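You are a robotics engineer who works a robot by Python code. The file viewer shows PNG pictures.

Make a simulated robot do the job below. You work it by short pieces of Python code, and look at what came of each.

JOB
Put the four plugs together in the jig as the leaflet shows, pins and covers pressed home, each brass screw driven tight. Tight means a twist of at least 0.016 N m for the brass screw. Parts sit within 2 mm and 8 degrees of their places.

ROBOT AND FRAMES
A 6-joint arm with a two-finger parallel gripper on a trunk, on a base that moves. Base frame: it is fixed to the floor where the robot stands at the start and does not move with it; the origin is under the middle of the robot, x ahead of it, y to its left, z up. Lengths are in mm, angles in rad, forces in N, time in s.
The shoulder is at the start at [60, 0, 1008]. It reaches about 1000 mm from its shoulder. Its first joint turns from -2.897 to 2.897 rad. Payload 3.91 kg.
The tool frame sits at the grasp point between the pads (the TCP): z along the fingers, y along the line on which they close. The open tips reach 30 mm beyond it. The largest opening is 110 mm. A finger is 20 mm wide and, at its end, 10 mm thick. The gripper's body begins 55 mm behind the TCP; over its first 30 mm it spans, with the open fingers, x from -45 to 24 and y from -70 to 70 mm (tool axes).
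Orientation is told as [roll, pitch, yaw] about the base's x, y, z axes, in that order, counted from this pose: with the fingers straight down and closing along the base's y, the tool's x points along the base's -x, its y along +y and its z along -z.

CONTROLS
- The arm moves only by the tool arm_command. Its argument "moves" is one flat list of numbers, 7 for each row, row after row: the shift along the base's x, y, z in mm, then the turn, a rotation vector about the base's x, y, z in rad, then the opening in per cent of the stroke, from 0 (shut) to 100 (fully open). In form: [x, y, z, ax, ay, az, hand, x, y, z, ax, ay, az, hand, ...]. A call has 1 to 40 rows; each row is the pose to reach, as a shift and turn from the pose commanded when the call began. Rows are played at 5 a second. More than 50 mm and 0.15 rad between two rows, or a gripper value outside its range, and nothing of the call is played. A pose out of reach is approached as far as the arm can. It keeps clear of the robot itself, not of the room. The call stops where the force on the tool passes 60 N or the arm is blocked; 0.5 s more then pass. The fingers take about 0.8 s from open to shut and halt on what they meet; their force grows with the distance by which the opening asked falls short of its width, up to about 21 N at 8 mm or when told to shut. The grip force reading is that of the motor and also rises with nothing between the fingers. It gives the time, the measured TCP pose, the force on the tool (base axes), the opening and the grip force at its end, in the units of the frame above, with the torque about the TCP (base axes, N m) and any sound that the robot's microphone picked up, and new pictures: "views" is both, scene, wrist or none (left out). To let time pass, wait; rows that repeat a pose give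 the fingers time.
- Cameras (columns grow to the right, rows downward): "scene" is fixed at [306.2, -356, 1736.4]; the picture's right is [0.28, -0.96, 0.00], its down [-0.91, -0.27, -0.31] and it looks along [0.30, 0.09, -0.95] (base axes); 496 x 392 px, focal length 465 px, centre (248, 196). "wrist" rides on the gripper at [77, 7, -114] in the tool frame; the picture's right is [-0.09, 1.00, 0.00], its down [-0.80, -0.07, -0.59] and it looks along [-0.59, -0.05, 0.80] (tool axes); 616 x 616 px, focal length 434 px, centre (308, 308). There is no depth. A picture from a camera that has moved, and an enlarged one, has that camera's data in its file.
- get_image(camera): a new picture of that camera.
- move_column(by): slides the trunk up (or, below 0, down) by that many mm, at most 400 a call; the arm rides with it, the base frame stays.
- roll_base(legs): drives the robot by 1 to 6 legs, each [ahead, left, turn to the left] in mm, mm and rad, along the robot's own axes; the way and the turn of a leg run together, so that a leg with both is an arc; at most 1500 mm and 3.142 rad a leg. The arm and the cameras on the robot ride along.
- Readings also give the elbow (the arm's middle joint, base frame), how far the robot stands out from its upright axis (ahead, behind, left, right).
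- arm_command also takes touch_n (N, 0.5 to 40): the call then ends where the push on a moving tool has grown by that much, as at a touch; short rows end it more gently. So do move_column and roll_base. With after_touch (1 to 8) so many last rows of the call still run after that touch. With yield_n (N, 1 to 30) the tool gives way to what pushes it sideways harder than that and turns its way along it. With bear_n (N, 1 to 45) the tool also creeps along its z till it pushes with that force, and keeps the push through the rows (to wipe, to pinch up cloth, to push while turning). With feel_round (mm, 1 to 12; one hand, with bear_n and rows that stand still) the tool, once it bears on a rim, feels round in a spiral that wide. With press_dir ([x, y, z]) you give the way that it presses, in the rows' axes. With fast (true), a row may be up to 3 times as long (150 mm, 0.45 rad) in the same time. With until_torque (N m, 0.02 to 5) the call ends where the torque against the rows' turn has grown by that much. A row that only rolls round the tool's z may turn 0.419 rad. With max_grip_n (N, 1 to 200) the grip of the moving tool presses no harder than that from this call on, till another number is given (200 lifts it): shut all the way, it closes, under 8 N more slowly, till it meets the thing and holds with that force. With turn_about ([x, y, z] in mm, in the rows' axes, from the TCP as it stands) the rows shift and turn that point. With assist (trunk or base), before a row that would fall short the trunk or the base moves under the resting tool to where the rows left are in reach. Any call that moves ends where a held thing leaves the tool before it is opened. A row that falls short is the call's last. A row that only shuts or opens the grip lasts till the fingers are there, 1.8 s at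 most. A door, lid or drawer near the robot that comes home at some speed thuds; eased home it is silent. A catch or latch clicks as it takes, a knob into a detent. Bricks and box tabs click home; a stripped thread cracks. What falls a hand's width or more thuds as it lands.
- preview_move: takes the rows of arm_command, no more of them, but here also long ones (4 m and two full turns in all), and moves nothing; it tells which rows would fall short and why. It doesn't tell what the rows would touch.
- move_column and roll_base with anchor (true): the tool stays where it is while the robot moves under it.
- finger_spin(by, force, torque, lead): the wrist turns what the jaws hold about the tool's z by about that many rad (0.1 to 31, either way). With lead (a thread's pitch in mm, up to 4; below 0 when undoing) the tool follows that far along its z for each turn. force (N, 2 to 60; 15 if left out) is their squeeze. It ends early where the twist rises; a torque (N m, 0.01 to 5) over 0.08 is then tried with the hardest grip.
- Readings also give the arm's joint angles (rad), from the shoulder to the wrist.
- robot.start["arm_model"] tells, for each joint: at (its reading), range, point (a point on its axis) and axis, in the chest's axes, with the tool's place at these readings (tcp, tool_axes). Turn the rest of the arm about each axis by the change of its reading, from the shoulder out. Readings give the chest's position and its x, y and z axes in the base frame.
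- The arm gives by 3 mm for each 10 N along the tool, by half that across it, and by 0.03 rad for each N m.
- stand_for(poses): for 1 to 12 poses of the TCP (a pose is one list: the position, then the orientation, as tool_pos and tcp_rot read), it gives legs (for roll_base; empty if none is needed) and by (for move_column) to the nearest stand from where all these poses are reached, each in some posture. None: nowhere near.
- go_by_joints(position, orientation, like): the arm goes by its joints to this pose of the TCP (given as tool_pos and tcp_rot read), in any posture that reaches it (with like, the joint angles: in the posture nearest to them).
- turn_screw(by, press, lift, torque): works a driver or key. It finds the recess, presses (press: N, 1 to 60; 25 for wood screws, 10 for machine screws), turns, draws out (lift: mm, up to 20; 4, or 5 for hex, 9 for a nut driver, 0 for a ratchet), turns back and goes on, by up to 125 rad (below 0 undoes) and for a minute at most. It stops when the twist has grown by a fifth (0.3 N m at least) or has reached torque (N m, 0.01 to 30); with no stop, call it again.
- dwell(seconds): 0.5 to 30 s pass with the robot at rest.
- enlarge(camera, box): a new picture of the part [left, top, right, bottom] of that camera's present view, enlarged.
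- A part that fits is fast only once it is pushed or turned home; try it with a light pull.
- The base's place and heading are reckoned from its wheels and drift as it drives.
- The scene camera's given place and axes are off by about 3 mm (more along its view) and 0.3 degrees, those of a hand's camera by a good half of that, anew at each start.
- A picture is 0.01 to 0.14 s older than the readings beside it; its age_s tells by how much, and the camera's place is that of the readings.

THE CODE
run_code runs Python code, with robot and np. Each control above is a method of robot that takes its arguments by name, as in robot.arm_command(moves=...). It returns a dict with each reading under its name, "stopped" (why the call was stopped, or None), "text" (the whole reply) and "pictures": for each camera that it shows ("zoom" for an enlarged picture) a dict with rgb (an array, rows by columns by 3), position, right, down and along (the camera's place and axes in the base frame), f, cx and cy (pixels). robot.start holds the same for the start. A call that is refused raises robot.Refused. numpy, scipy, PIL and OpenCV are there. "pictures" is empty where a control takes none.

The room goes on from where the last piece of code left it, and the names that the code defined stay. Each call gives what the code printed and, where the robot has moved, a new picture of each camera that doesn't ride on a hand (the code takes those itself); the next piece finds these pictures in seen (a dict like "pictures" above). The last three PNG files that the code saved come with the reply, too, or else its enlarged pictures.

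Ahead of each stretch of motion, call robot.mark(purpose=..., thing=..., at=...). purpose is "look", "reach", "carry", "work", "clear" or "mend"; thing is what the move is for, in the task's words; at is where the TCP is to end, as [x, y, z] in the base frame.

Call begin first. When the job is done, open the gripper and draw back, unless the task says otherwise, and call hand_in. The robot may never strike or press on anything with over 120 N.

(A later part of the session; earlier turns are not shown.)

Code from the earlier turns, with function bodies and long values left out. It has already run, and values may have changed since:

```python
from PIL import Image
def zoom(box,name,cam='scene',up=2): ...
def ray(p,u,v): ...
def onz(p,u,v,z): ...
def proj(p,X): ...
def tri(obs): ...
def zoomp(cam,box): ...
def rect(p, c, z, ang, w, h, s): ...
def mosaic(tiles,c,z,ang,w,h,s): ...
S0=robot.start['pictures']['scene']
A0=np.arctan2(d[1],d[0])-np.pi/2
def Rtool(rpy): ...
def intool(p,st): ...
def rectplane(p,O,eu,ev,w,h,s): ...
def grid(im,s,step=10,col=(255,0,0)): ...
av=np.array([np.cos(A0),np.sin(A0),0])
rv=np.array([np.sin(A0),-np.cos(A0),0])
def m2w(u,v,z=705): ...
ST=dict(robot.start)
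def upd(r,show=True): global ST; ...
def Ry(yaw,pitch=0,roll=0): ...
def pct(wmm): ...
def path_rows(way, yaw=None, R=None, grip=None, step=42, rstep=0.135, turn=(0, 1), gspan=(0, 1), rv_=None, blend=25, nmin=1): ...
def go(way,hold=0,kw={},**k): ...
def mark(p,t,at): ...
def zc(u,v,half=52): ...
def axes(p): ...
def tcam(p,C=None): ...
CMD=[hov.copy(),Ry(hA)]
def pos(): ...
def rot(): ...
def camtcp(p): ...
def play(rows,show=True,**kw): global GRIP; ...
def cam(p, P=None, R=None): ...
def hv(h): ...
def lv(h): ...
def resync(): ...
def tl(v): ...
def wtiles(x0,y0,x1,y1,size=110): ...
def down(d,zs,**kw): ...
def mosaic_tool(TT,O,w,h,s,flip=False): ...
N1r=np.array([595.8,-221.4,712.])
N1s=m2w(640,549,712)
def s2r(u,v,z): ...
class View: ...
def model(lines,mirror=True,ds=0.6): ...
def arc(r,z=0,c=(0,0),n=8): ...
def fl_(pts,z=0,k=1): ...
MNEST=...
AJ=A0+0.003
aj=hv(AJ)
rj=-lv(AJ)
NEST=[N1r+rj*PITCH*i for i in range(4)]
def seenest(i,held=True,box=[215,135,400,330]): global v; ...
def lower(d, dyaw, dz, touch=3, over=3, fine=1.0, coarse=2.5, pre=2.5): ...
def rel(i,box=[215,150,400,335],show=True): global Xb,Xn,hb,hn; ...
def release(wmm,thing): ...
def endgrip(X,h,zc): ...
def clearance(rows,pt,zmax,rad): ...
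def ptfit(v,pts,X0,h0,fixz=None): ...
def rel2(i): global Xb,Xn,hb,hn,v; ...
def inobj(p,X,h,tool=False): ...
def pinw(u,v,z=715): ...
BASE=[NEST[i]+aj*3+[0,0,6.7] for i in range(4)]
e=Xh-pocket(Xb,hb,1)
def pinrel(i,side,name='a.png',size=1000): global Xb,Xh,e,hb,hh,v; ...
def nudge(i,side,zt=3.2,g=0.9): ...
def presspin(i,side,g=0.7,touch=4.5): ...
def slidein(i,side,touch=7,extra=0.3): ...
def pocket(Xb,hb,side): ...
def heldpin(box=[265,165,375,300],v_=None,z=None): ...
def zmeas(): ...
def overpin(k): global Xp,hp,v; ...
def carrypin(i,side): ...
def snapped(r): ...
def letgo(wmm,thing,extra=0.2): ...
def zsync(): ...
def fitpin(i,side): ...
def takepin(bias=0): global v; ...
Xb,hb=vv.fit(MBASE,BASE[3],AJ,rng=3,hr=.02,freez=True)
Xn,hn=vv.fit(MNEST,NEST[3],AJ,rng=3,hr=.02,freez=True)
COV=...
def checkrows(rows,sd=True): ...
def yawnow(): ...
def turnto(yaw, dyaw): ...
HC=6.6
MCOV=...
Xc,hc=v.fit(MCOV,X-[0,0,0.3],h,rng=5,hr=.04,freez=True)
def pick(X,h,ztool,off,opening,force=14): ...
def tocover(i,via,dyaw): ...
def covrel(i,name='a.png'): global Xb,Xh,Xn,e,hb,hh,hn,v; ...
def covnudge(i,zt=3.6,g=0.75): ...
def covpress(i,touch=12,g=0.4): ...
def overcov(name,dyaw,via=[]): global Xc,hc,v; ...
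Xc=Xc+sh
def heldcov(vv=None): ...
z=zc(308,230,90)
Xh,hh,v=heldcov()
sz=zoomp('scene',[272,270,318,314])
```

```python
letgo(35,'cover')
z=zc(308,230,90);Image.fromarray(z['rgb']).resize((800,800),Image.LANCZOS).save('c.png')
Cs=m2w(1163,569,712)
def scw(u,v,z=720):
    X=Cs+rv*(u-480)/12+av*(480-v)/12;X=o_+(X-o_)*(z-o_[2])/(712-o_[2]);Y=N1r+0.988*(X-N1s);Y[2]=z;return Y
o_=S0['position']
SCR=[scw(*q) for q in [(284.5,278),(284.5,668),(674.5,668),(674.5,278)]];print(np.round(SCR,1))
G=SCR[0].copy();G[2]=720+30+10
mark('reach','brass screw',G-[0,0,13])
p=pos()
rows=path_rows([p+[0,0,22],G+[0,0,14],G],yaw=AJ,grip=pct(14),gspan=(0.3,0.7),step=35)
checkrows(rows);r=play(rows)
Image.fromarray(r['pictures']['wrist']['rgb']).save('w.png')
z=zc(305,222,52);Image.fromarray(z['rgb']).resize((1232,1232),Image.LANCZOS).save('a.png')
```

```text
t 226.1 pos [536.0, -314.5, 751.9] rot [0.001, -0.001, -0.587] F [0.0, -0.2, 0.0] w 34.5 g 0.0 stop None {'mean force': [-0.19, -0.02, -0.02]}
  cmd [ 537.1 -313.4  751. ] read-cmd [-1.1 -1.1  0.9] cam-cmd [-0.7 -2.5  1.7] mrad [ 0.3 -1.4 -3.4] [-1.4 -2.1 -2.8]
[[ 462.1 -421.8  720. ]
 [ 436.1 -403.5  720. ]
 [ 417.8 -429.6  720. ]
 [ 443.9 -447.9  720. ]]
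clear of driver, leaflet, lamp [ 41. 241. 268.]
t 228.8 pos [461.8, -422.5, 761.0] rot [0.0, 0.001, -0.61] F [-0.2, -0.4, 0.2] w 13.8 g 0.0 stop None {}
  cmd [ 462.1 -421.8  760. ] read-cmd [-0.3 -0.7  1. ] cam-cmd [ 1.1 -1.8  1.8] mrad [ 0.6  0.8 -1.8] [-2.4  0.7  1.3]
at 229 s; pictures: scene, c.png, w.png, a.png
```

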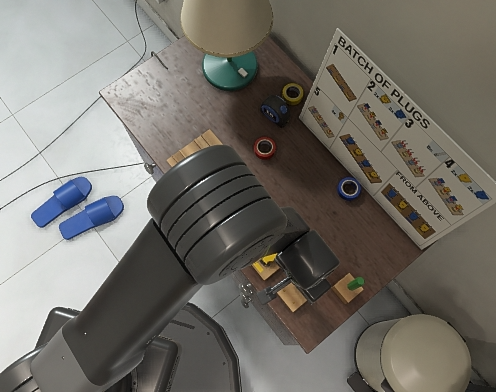

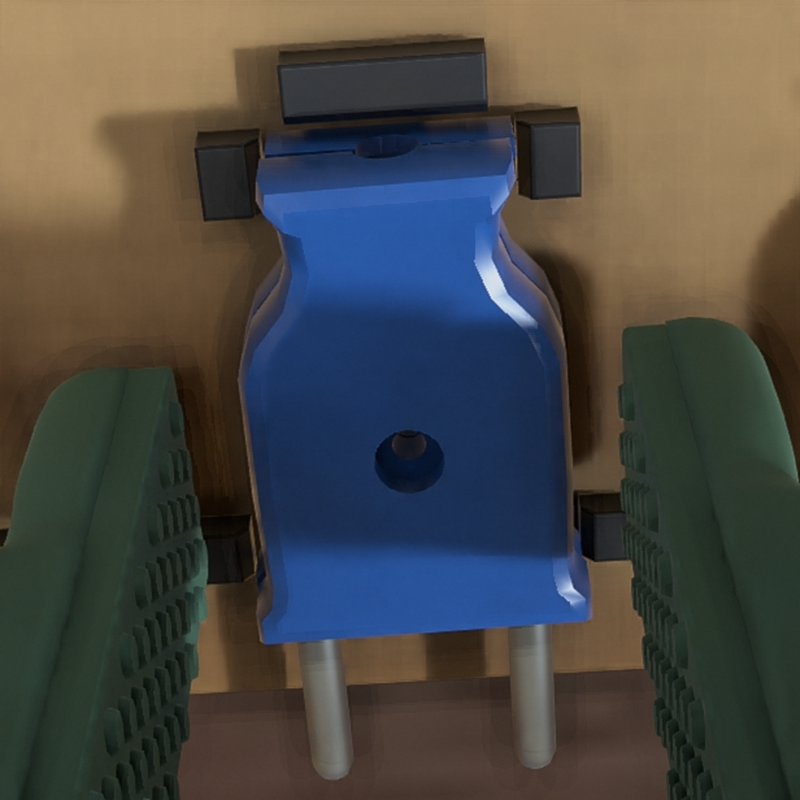

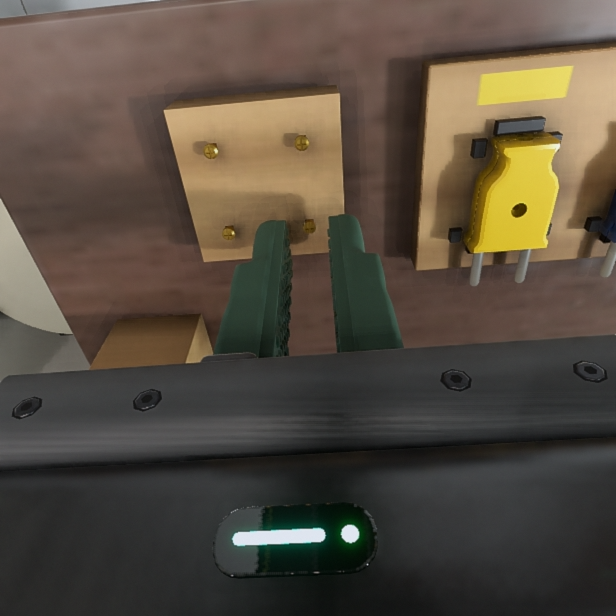

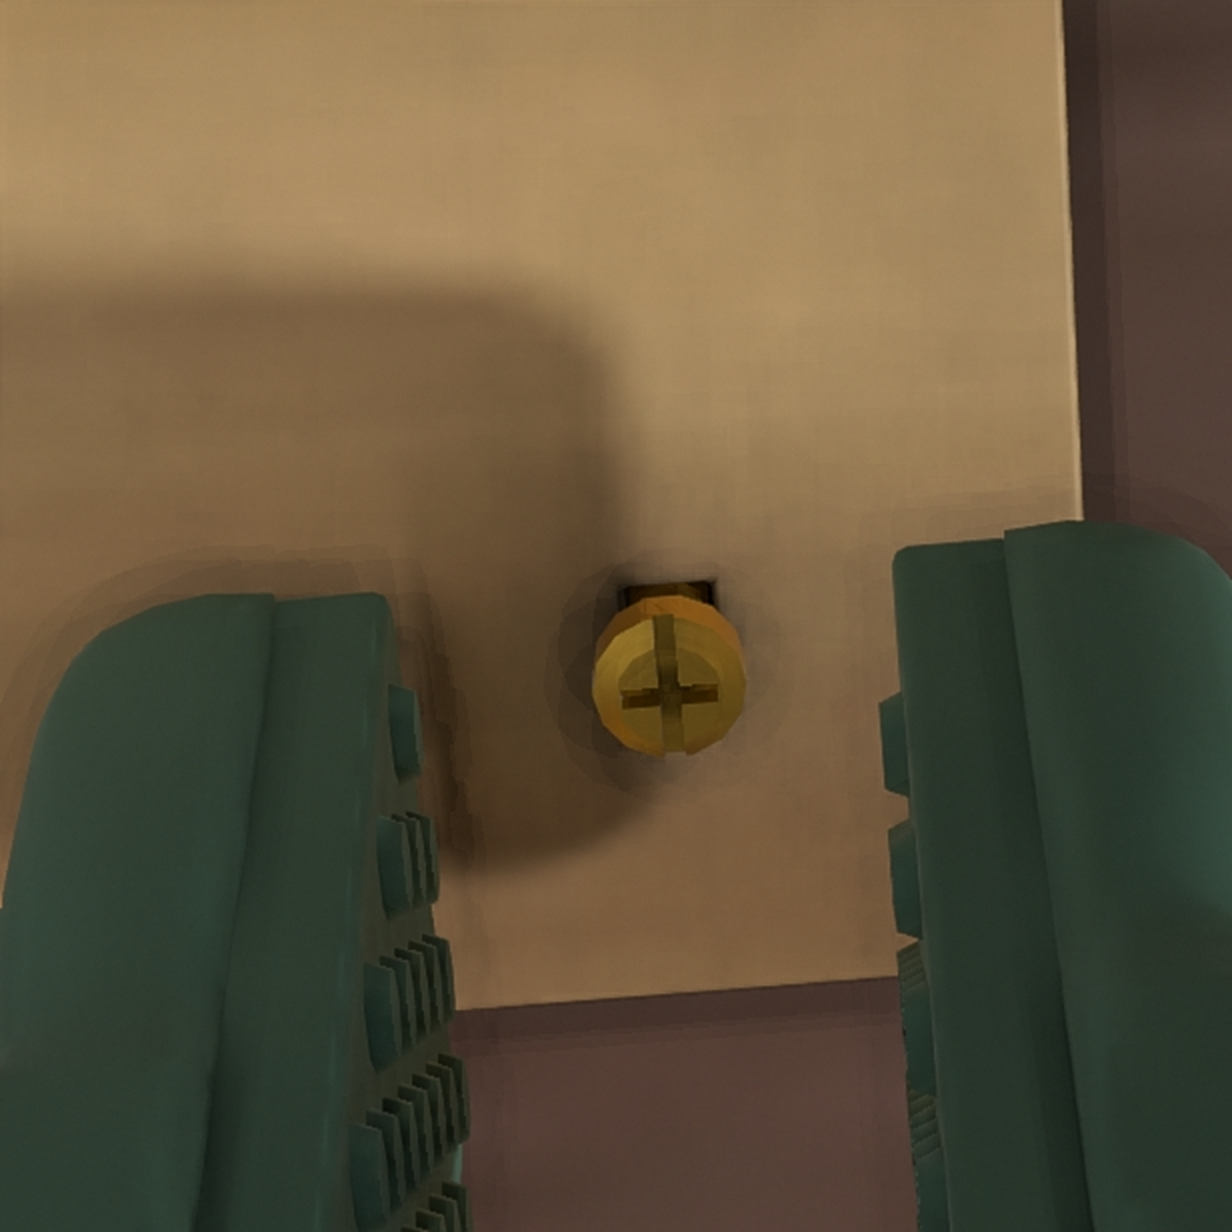

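```python
v=View([155,80,355,275])
MBLK=model([[(-29.9,0,0),(-29.9,29.9,0),(29.9,29.9,0),(29.9,0,0)]],ds=1)
Cb=np.mean(SCR,0);Cb[2]=716
Xk,hk=v.fit(MBLK,Cb,AJ,rng=4,hr=.02,freez=True,zr=4.5);print(Xk,hk-AJ,v.sc)
v.show('a.png',1000)
Image.fromarray(grid(rect(v.p,Xk,Xk[2],hk,66,66,20)[0],20,4)).save('b.png')
zz=zoomp('scene',[318,150,336,168])
```

```text
[ 440.1094509  -425.86236663  713.24266716] -0.0015836099487333 0.03677185338002824
at 229 s; pictures: a.png, b.png
```

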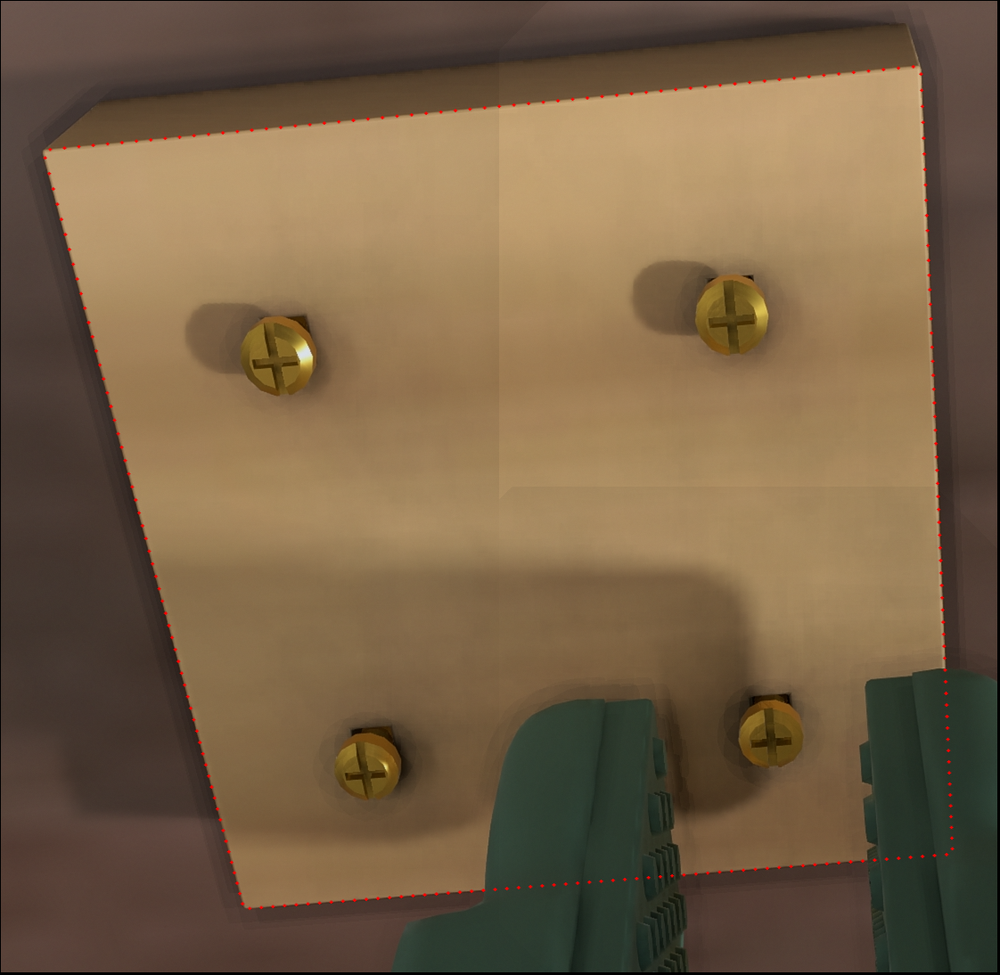

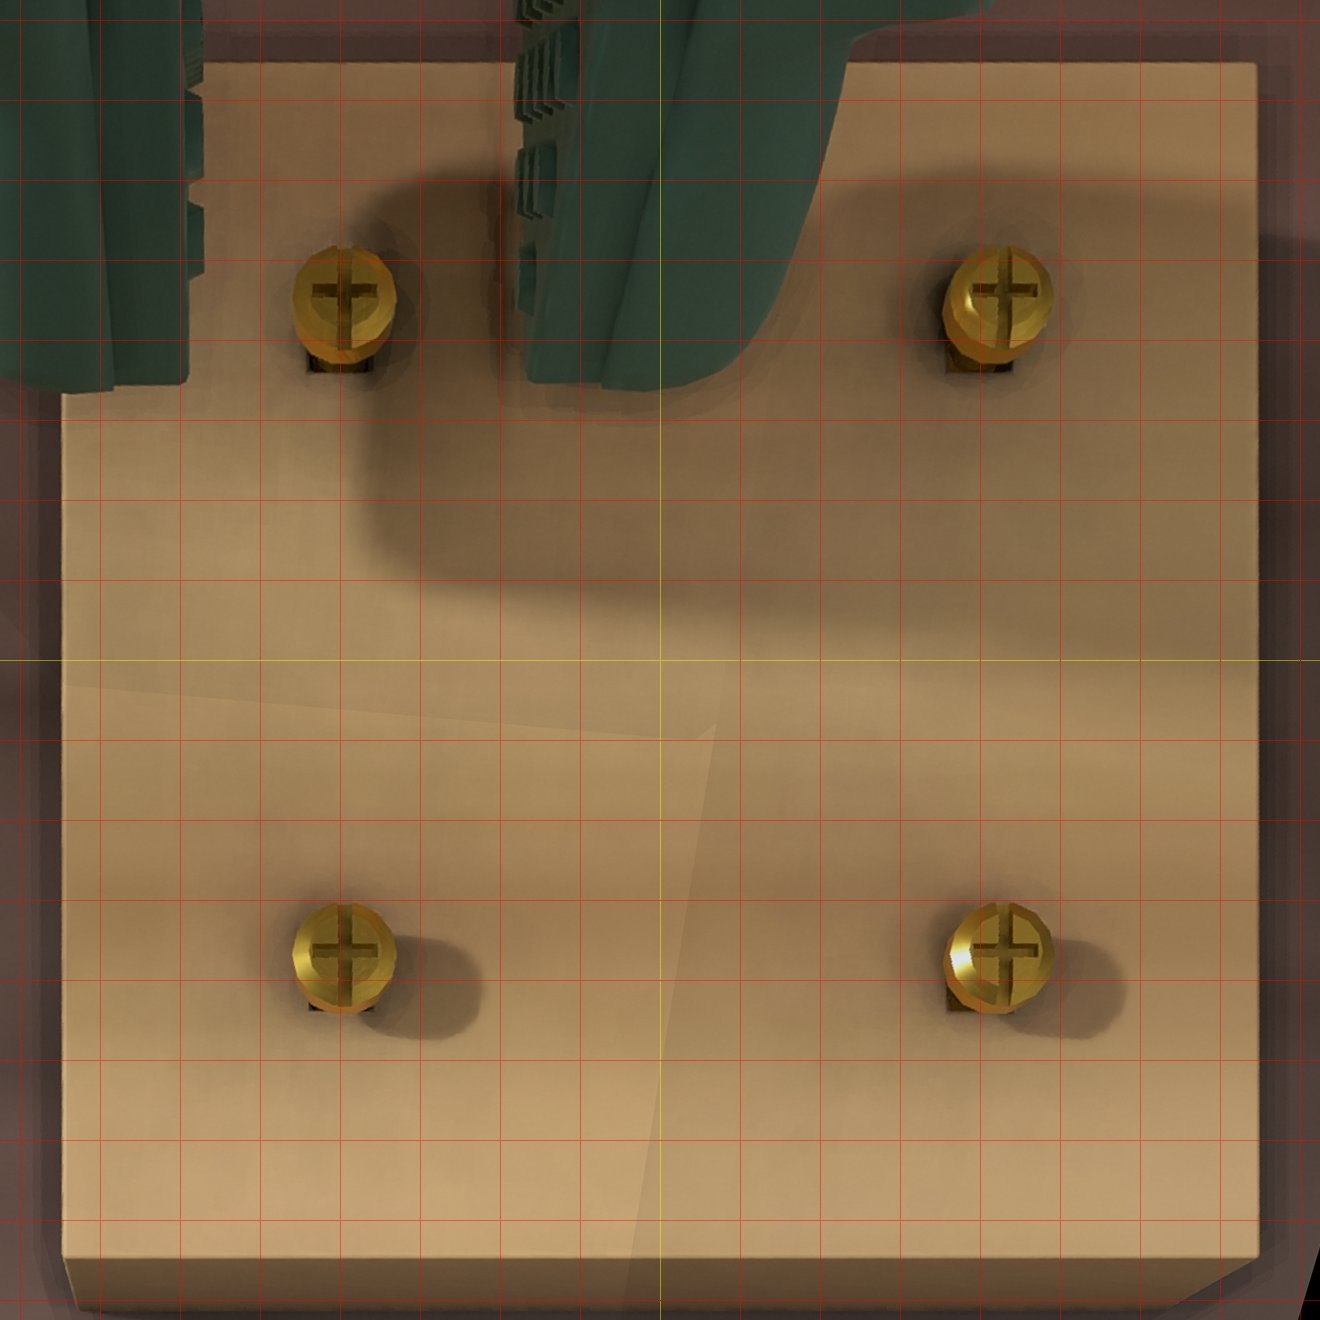

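```python
def circ(r,z,a0=0,a1=2*np.pi,n=16): return [(r*np.cos(t),r*np.sin(t),z) for t in np.linspace(a0,a1,n+1)]
# origin: top of the head's cylinder
MSCR=model([circ(2.46,0,-1.6,1.6,10),circ(2.46,-1.55,1.9,4.38,8),circ(2.46,0,2.0,4.28,6)],mirror=False,ds=.25)
HOLES=[(16,16),(-16,16),(-16,-16),(16,-16)]
BLK=Xk.copy()
def seescrew(k,name='a.png'):
    global v,Xk,hk,Xs
    X0=BLK+hv(AJ)*HOLES[k][0]+lv(AJ)*HOLES[k][1]
    c=proj(cam(ST['pictures']['wrist']),[BLK+aj*a+rj*b for a in(-33,33) for b in(-33,33)])
    v=View([max(c[:,0].min(),0),max(c[:,1].min(),0),c[:,0].max(),min(c[:,1].max(),350)])
    Xk,hk=v.fit(MBLK,BLK,AJ,rng=3,hr=.02,freez=True,zr=1.5)
    H=Xk+hv(hk)*HOLES[k][0]+lv(hk)*HOLES[k][1]+[0,0,4.45]
    Xs,_=v.fit(MSCR,H,AJ,rng=1.6,hr=0,freeh=False)
    print('block',np.round(Xk-BLK,2),'screw-hole',np.round([(Xs-H)@aj,(Xs-H)@rj],2),'screw-tcp a,r,z',np.round([(Xs-pos())@aj,(Xs-pos())@rj,(Xs-pos())[2]],2),round(v.sc,4))
    u=proj(v.p,Xs).astype(int);v.show(name,900,crop=[max(u[0]-220,0),max(u[1]-220,0),u[0]+220,u[1]+220])
seescrew(0)
G=Xs+[0,0,27.4]
r=go([G+[0,0,5],G],grip=pct(11),step=8)
seescrew(0)
```

```text
block [-0.   -0.01 -0.02] screw-hole [-0.06  0.04] screw-tcp a,r,z [  0.21  -0.   -42.32] 0.0374
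t 229.9 pos [462.5, -422.4, 746.4] rot [0.0, 0.006, -0.608] F [-0.1, 0.1, 0.3] w 10.6 g 0.2 stop None {}
  cmd [ 462.3 -421.9  745.1] read-cmd [ 0.2 -0.5  1.3] cam-cmd [ 0.1 -1.7  1.6] mrad [3.4 4.9 0.2] [0.1 2.4 0.7]
block [ 0.08 -0.54  0.22] screw-hole [-0.07  0.02] screw-tcp a,r,z [  0.35   0.36 -27.17] 0.0376
at 230 s; pictures: scene, a.png
```

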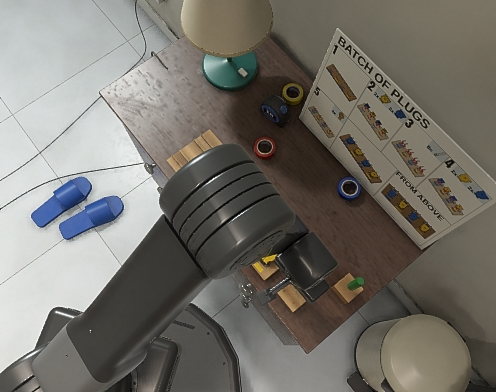

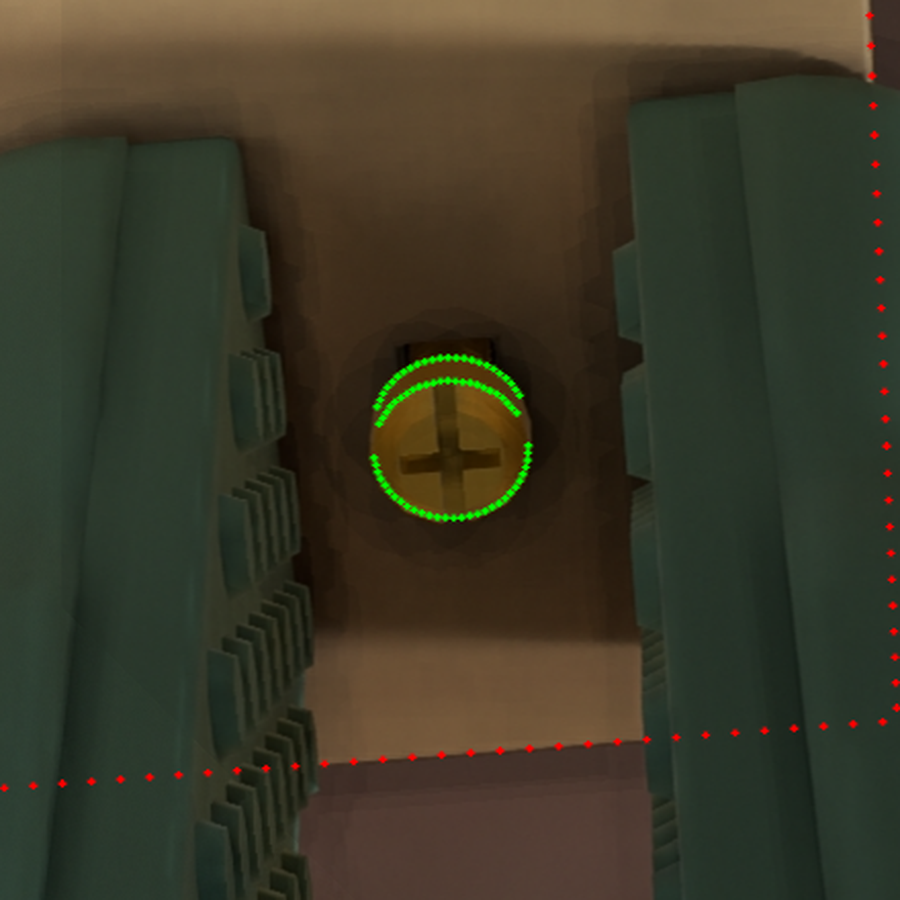

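```python
r=play([[0,0,0,0,0,0,0]],max_grip_n=200)
seescrew(0,'b.png');XS=Xs-pos()
TOP=[b+[0,0,HC] for b in BASE]
T=TOP[0]-XS+[0,0,13.5]
mark('carry','brass screw',T-[0,0,10])
p=pos()
rows=[[0,0,3,0,0,0,0],[0,0,8,0,0,0,0]]
CMD[0]=p+[0,0,8];rr=path_rows([p+[0,0,30],T+[0,0,9],T],step=35,blend=18);CMD[0]=p
rows+=[[q[0],q[1],q[2]+8]+q[3:] for q in rr]
r=play(rows)
z=zc(308,232,52);Image.fromarray(z['rgb']).resize((1232,1232),Image.LANCZOS).save('a.png')
```

```text
t 230.7 pos [462.6, -422.2, 746.7] rot [-0.005, 0.001, -0.606] F [1.1, 0.6, 0.0] w 3.8 g 21.2 stop None {'mean force': [0.57, 0.28, 0.26]}
  cmd [ 462.3 -421.9  745.1] read-cmd [ 0.3 -0.3  1.6] cam-cmd [-1.1 -0.1  1.7] mrad [-3.5  3.7  2.2] [-5.4  1.6  0.7]
block [-0.07 -0.64 -0.28] screw-hole [-0.05 -0.42] screw-tcp a,r,z [  0.3    0.09 -27.66] 0.0237
t 233.6 pos [599.4, -224.1, 768.9] rot [0.002, 0.001, -0.609] F [-0.2, -0.1, -0.4] w 3.9 g 20.8 stop None {}
  cmd [ 598.1 -222.9  766.5] read-cmd [ 1.3 -1.2  2.4] cam-cmd [ 1.3 -1.2  3.8] mrad [ 2.2 -0.3 -0.8] [-0.   1.  -0.6]
at 234 s; pictures: scene, b.png, a.png
```

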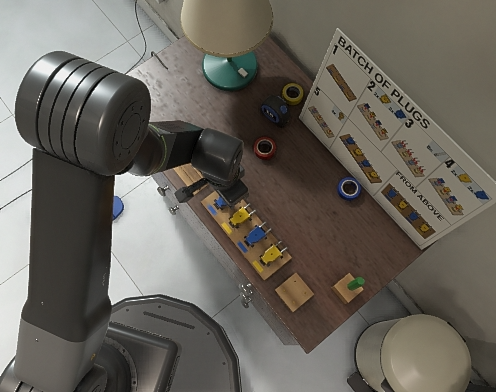

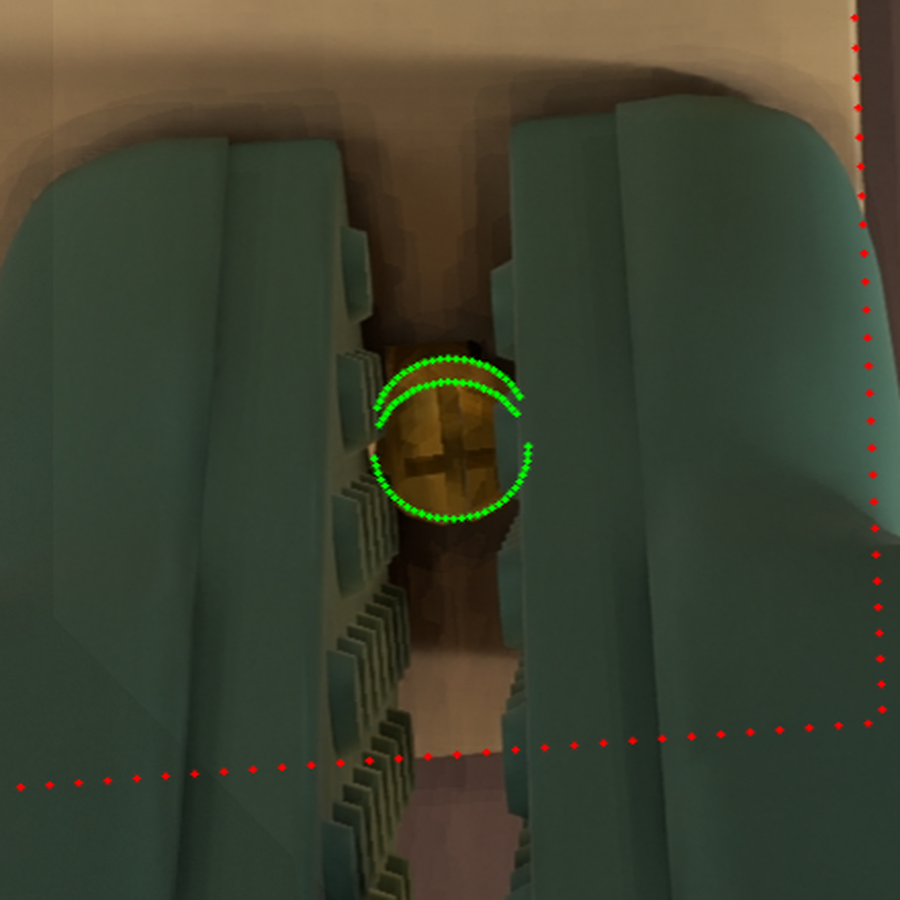

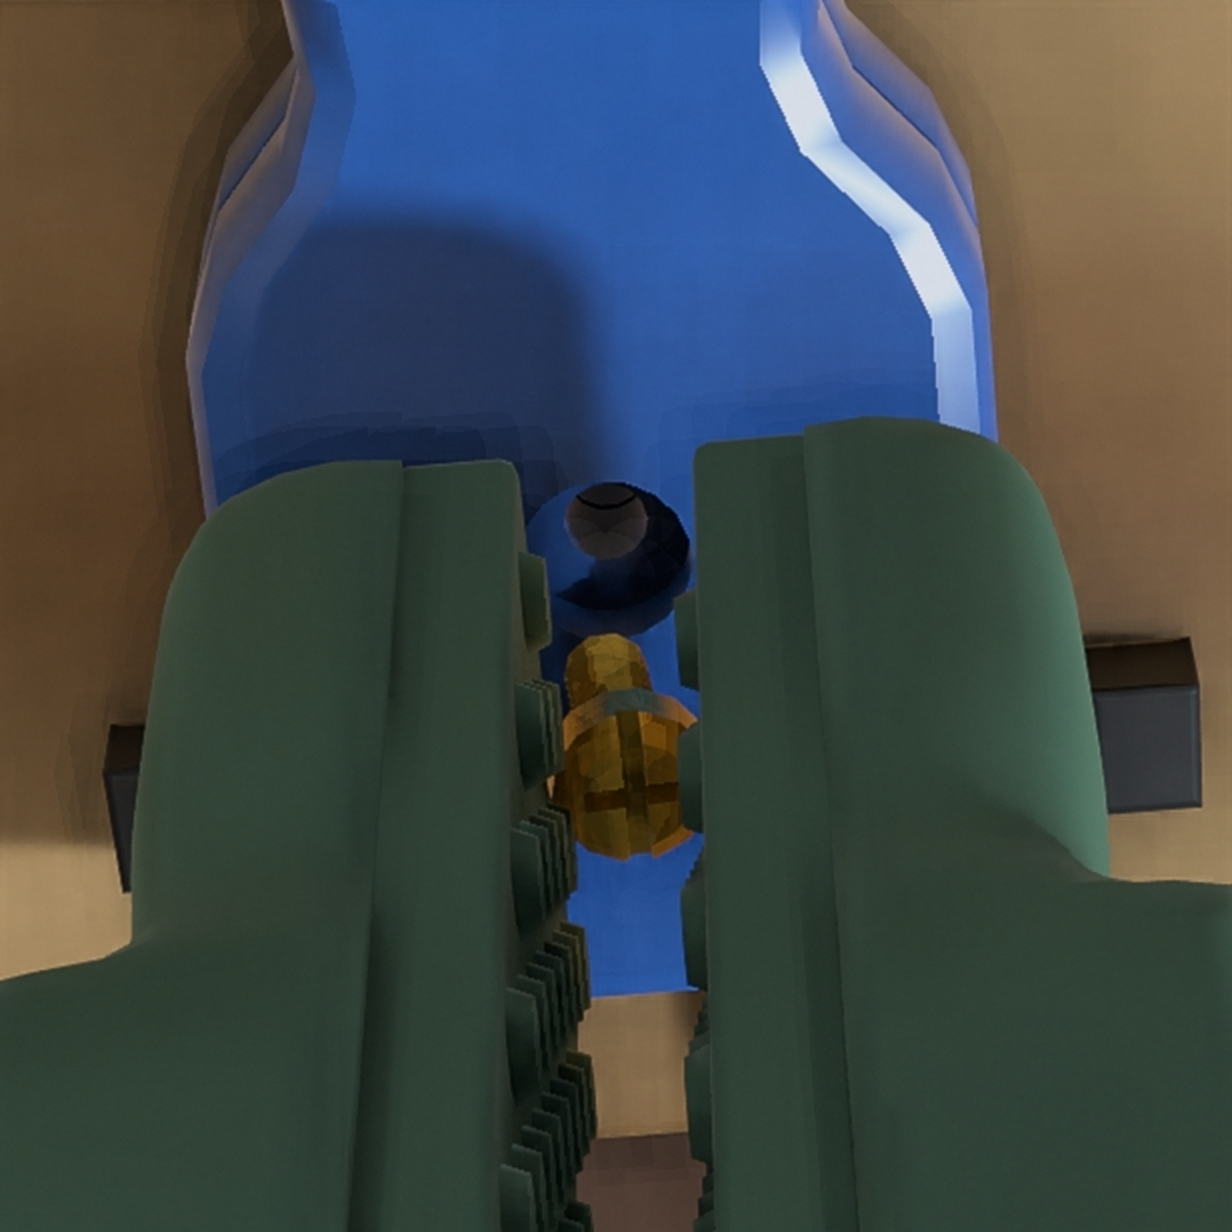

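```python
MCOV2=model([arc(2.8),[(-7,11.15,0),(-1,11.15,0)],[(-21.25,0,0),(-21.25,7.5,0)],[(16.8,0,-.9),(16.8,1.5,-.9)],[(-1,12.55,-.9),(-7,12.55,-.9)],[(-22.45,0,-.9),(-22.45,8.9,-.9)],[(-23.2,3,-HC),(-23.2,9.5,-HC)],[(-1,13.05,-3),(-7,13.05,-3)]])
MTIP=model([circ(1.2,0,1.75,4.53,10),[(0,1.25,0.3),(0,1.25,2.2)],[(0,-1.25,0.3),(0,-1.25,2.2)]],mirror=False,ds=.15)
ZTIP=35.2
def screwrel(i,name='a.png',tip=True):
    global v,Xn,hn,Xc,hc,Xt,e,TIP
    v=View([240,75,385,300])
    Xn,hn=v.fit(MNEST,NEST[i],AJ,rng=3.2,hr=.02,freez=True,zr=1.5)
    Xc,hc=v.fit(MCOV2,Xn+aj*3+[0,0,6.75+HC],hn,rng=1.2,hr=.02)
    if tip:
        Xt,_=v.fit(MTIP,pos()-[0,0,ZTIP],yawnow(),rng=1.6,hr=0,freeh=False);TIP=Xt-pos()
    Xt=pos()+TIP;e=Xt-Xc
    print('nest',np.round(Xn-NEST[i],2),'cover-nest',np.round([(Xc-Xn)@aj-3,(Xc-Xn)@rj],2),'tip a,r',round(TIP@aj,2),round(TIP@rj,2),'| tip-hole a,r,z',np.round([e@aj,e@rj,e[2]],2))
    u=proj(v.p,Xt).astype(int);v.show(name,1000,crop=[max(u[0]-260,0),max(u[1]-320,0),u[0]+260,u[1]+200]);v.show('b.png',900)
screwrel(0)
```

```text
nest [-0.67  0.13 -1.71] cover-nest [-1.28  0.52] tip a,r 0.07 0.78 | tip-hole a,r,z [ 1.67 -0.11  7.62]
at 234 s; pictures: a.png, b.png
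```

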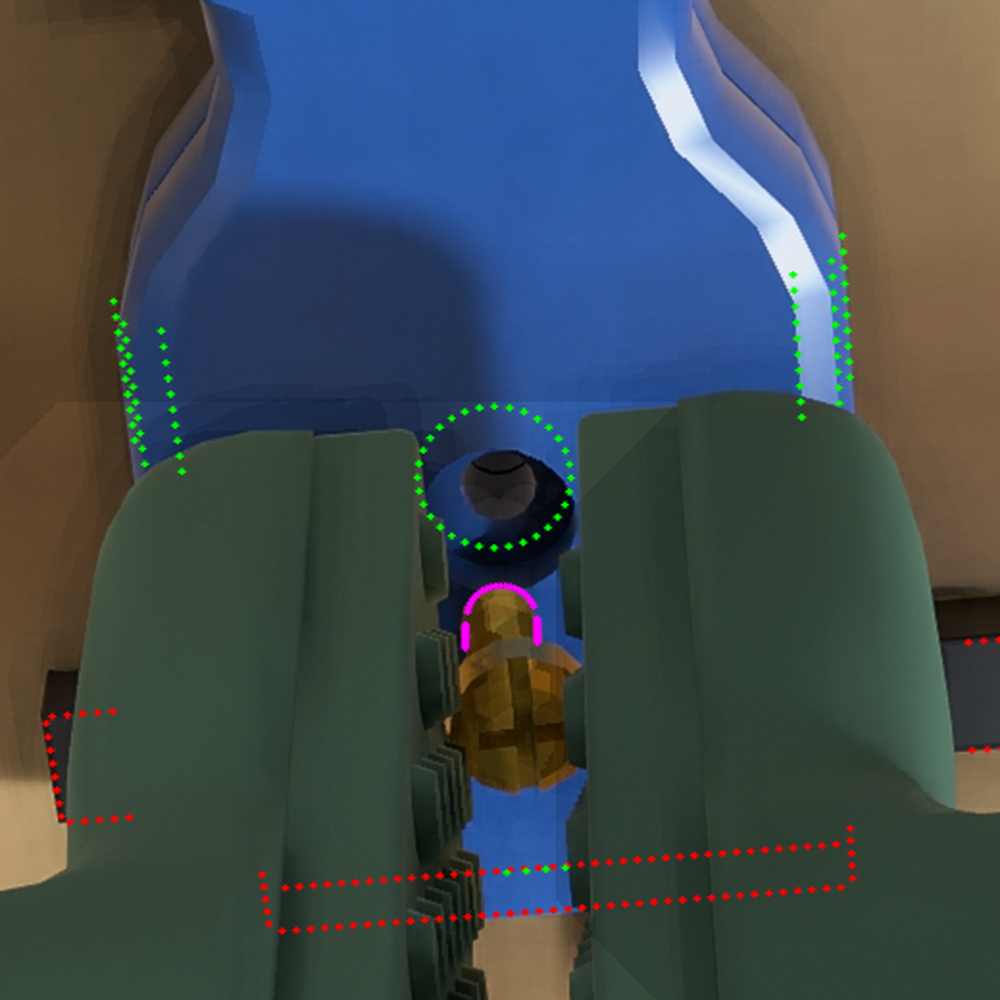

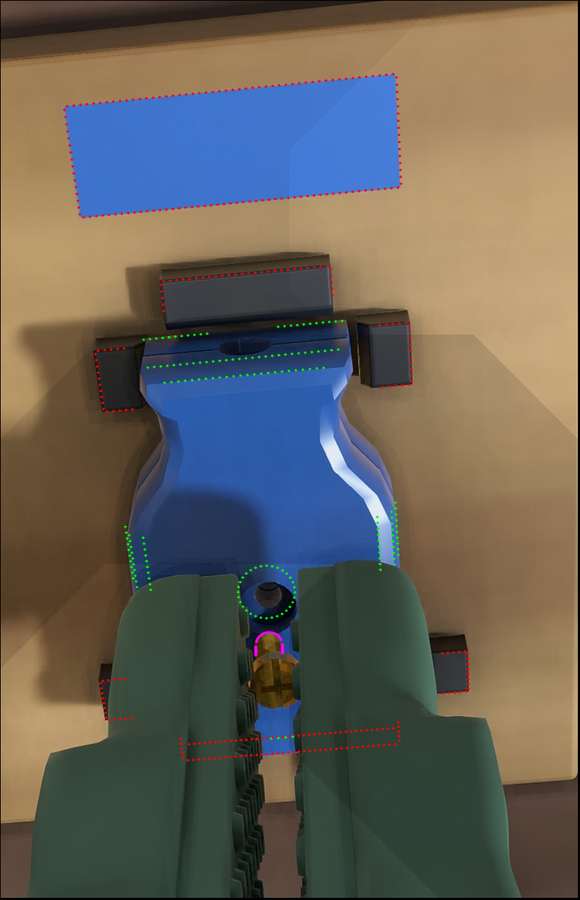

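```python
def cat(*Ms): return np.vstack([m[0] for m in Ms]),np.vstack([m[1] for m in Ms])
MCOV2=cat(model([arc(2.8,n=12)],ds=.18),model([[(16.8,0,-.9),(16.8,1.6,-.9)]],ds=.2),model([[(-2,11.15,0),(-7,11.15,0)],[(-2,13.05,-3),(-7,13.05,-3)],[(-22.45,0,-.9),(-22.45,8.9,-.9)],[(-23.2,3,-HC),(-23.2,9.5,-HC)]],ds=1.0))
screwrel(0)
```

```text
nest [-0.66  0.14 -1.72] cover-nest [0.37 0.58] tip a,r 0.09 0.78 | tip-hole a,r,z [ 0.03 -0.15  7.64]
at 234 s; pictures: a.png, b.png
```

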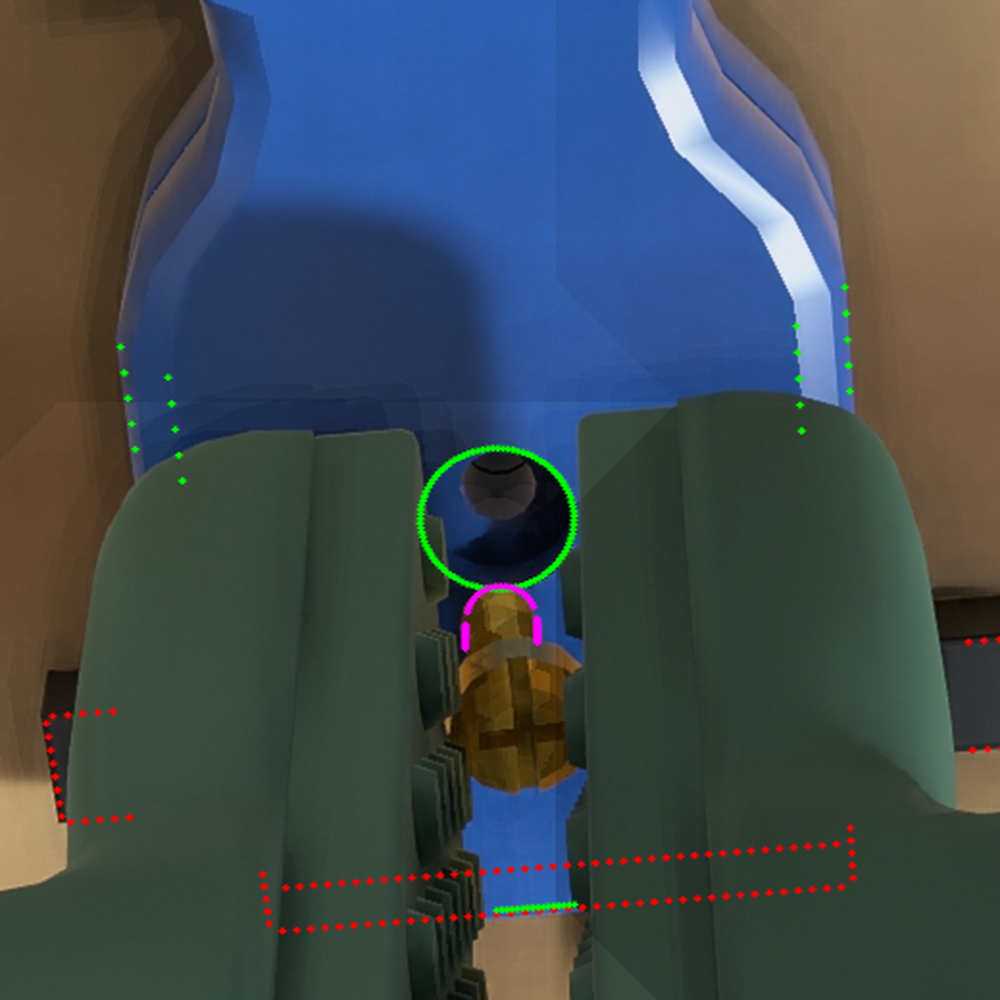

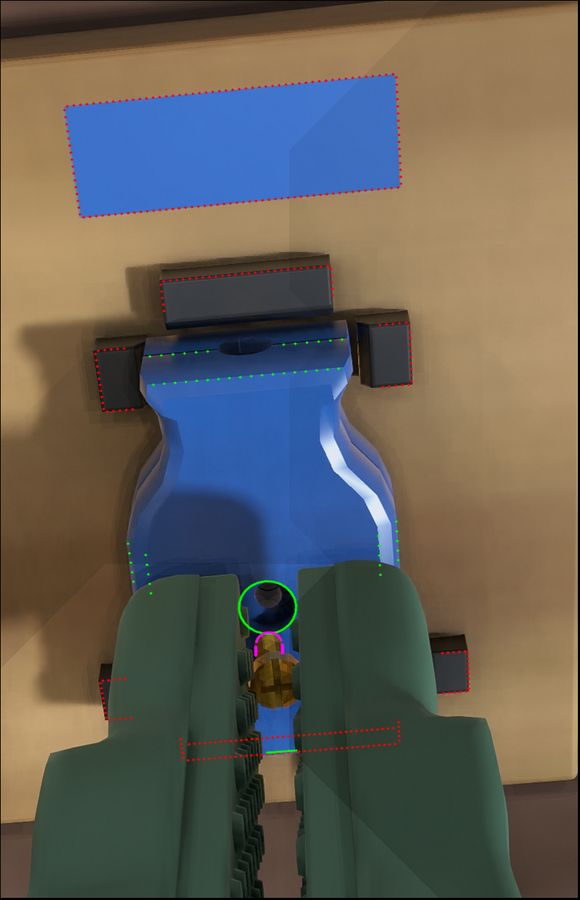

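```python
d=-e*0.7;d[2]=-(e[2]+0.3)
r=play([[d[0],d[1],d[2]*.55,0,0,0,0],[*d,0,0,0,0]])
screwrel(0,tip=False)
```

```text
t 234.4 pos [599.2, -223.6, 760.4] rot [0.002, 0.001, -0.609] F [-0.2, -0.5, 0.4] w 3.9 g 21.3 stop None {}
  cmd [ 598.  -222.9  758.5] read-cmd [ 1.2 -0.7  1.9] cam-cmd [-0.2 -2.2  1.5] mrad [ 2.2 -0.3 -0.8] [ 0.7 -0.1 -1.8]
nest [ 0.05  0.32 -1.69] cover-nest [0.4  0.68] tip a,r 0.09 0.78 | tip-hole a,r,z [-0.5   0.41 -0.33]
at 234 s; pictures: scene, a.png, b.png
```

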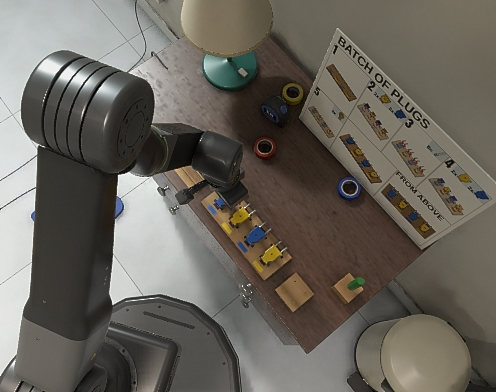

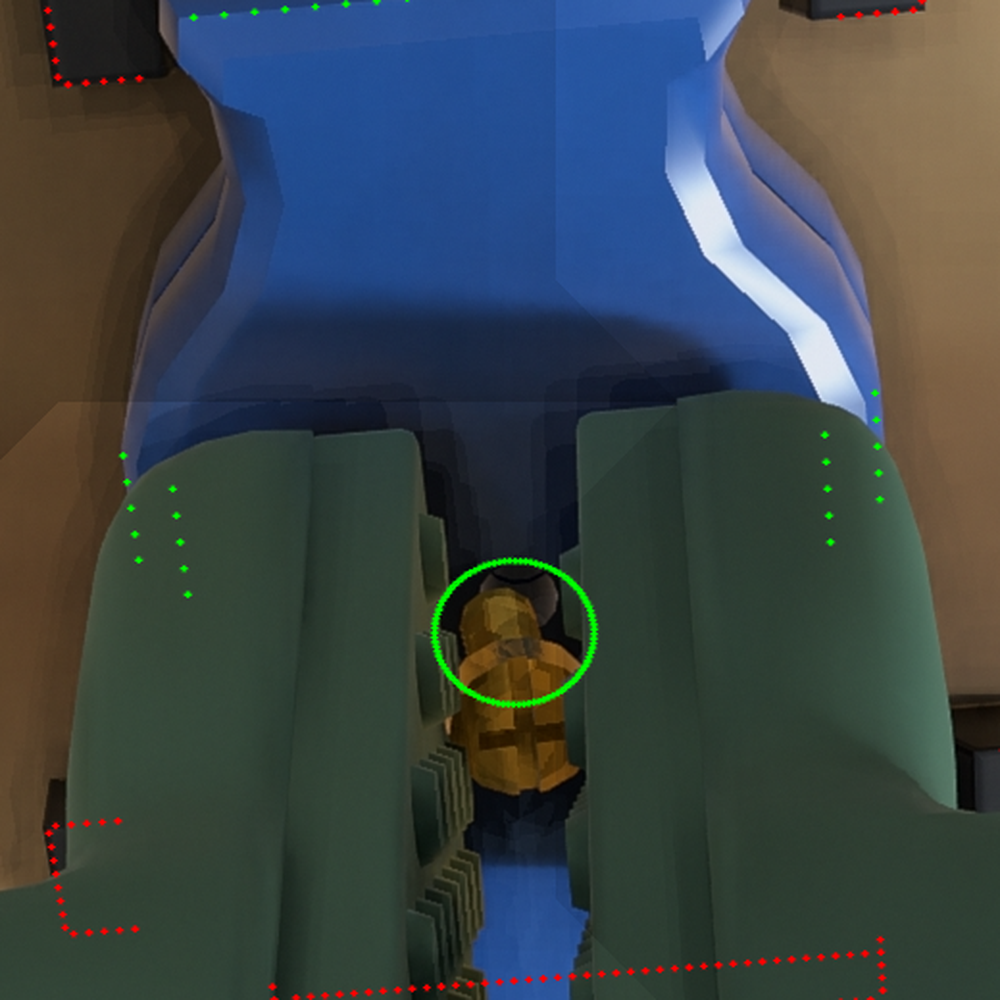

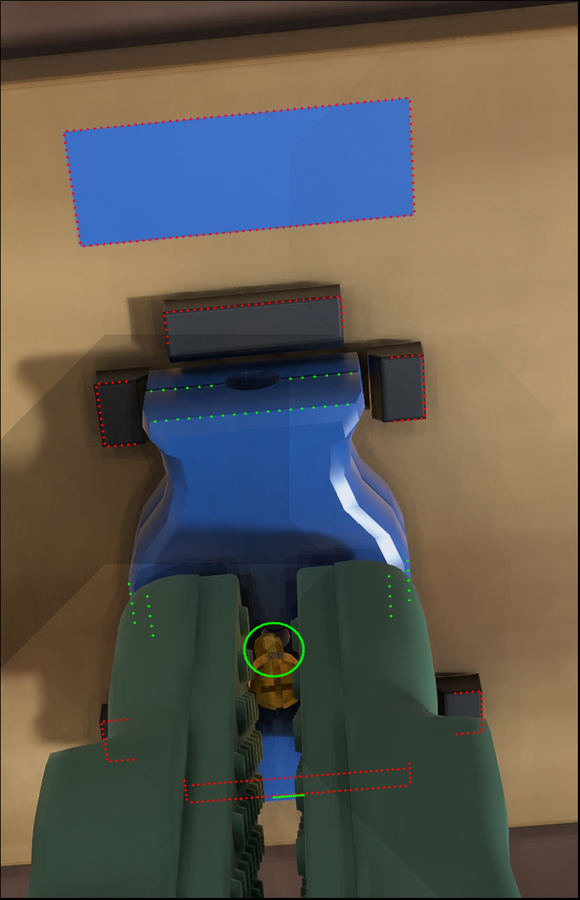

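```python
d=aj*0.4-rj*0.55
r=play([[d[0],d[1],-z,0,0,0,0] for z in np.arange(.6,7.3,.6)],touch_n=2.5)
if r['stopped']: zsync()
screwrel(0,tip=False)
z=zc(308,240,52);Image.fromarray(z['rgb']).resize((1000,1000),Image.LANCZOS).save('b.png')
```

```text
t 236.0 pos [600.4, -222.0, 755.7] rot [0.002, 0.001, -0.609] F [-0.7, 1.1, 0.7] w 3.9 g 21.3 stop stopped in row 6: the force on the tool changed by as much as was asked; the commanded pose now lies on the row's line, as far along as the tool got {}
  cmd [ 598.6 -222.7  751.3] read-cmd [1.8 0.7 4.4] cam-cmd [0.1 0.4 7.4] mrad [ 2.2 -0.3 -0.8] [ 2.3 -0.5 -0.7]
nest [-0.15 -0.56 -0.17] cover-nest [0.38 0.21] tip a,r 0.09 0.78 | tip-hole a,r,z [-0.42 -0.51 -3.67]
at 236 s; pictures: scene, a.png, b.png
```

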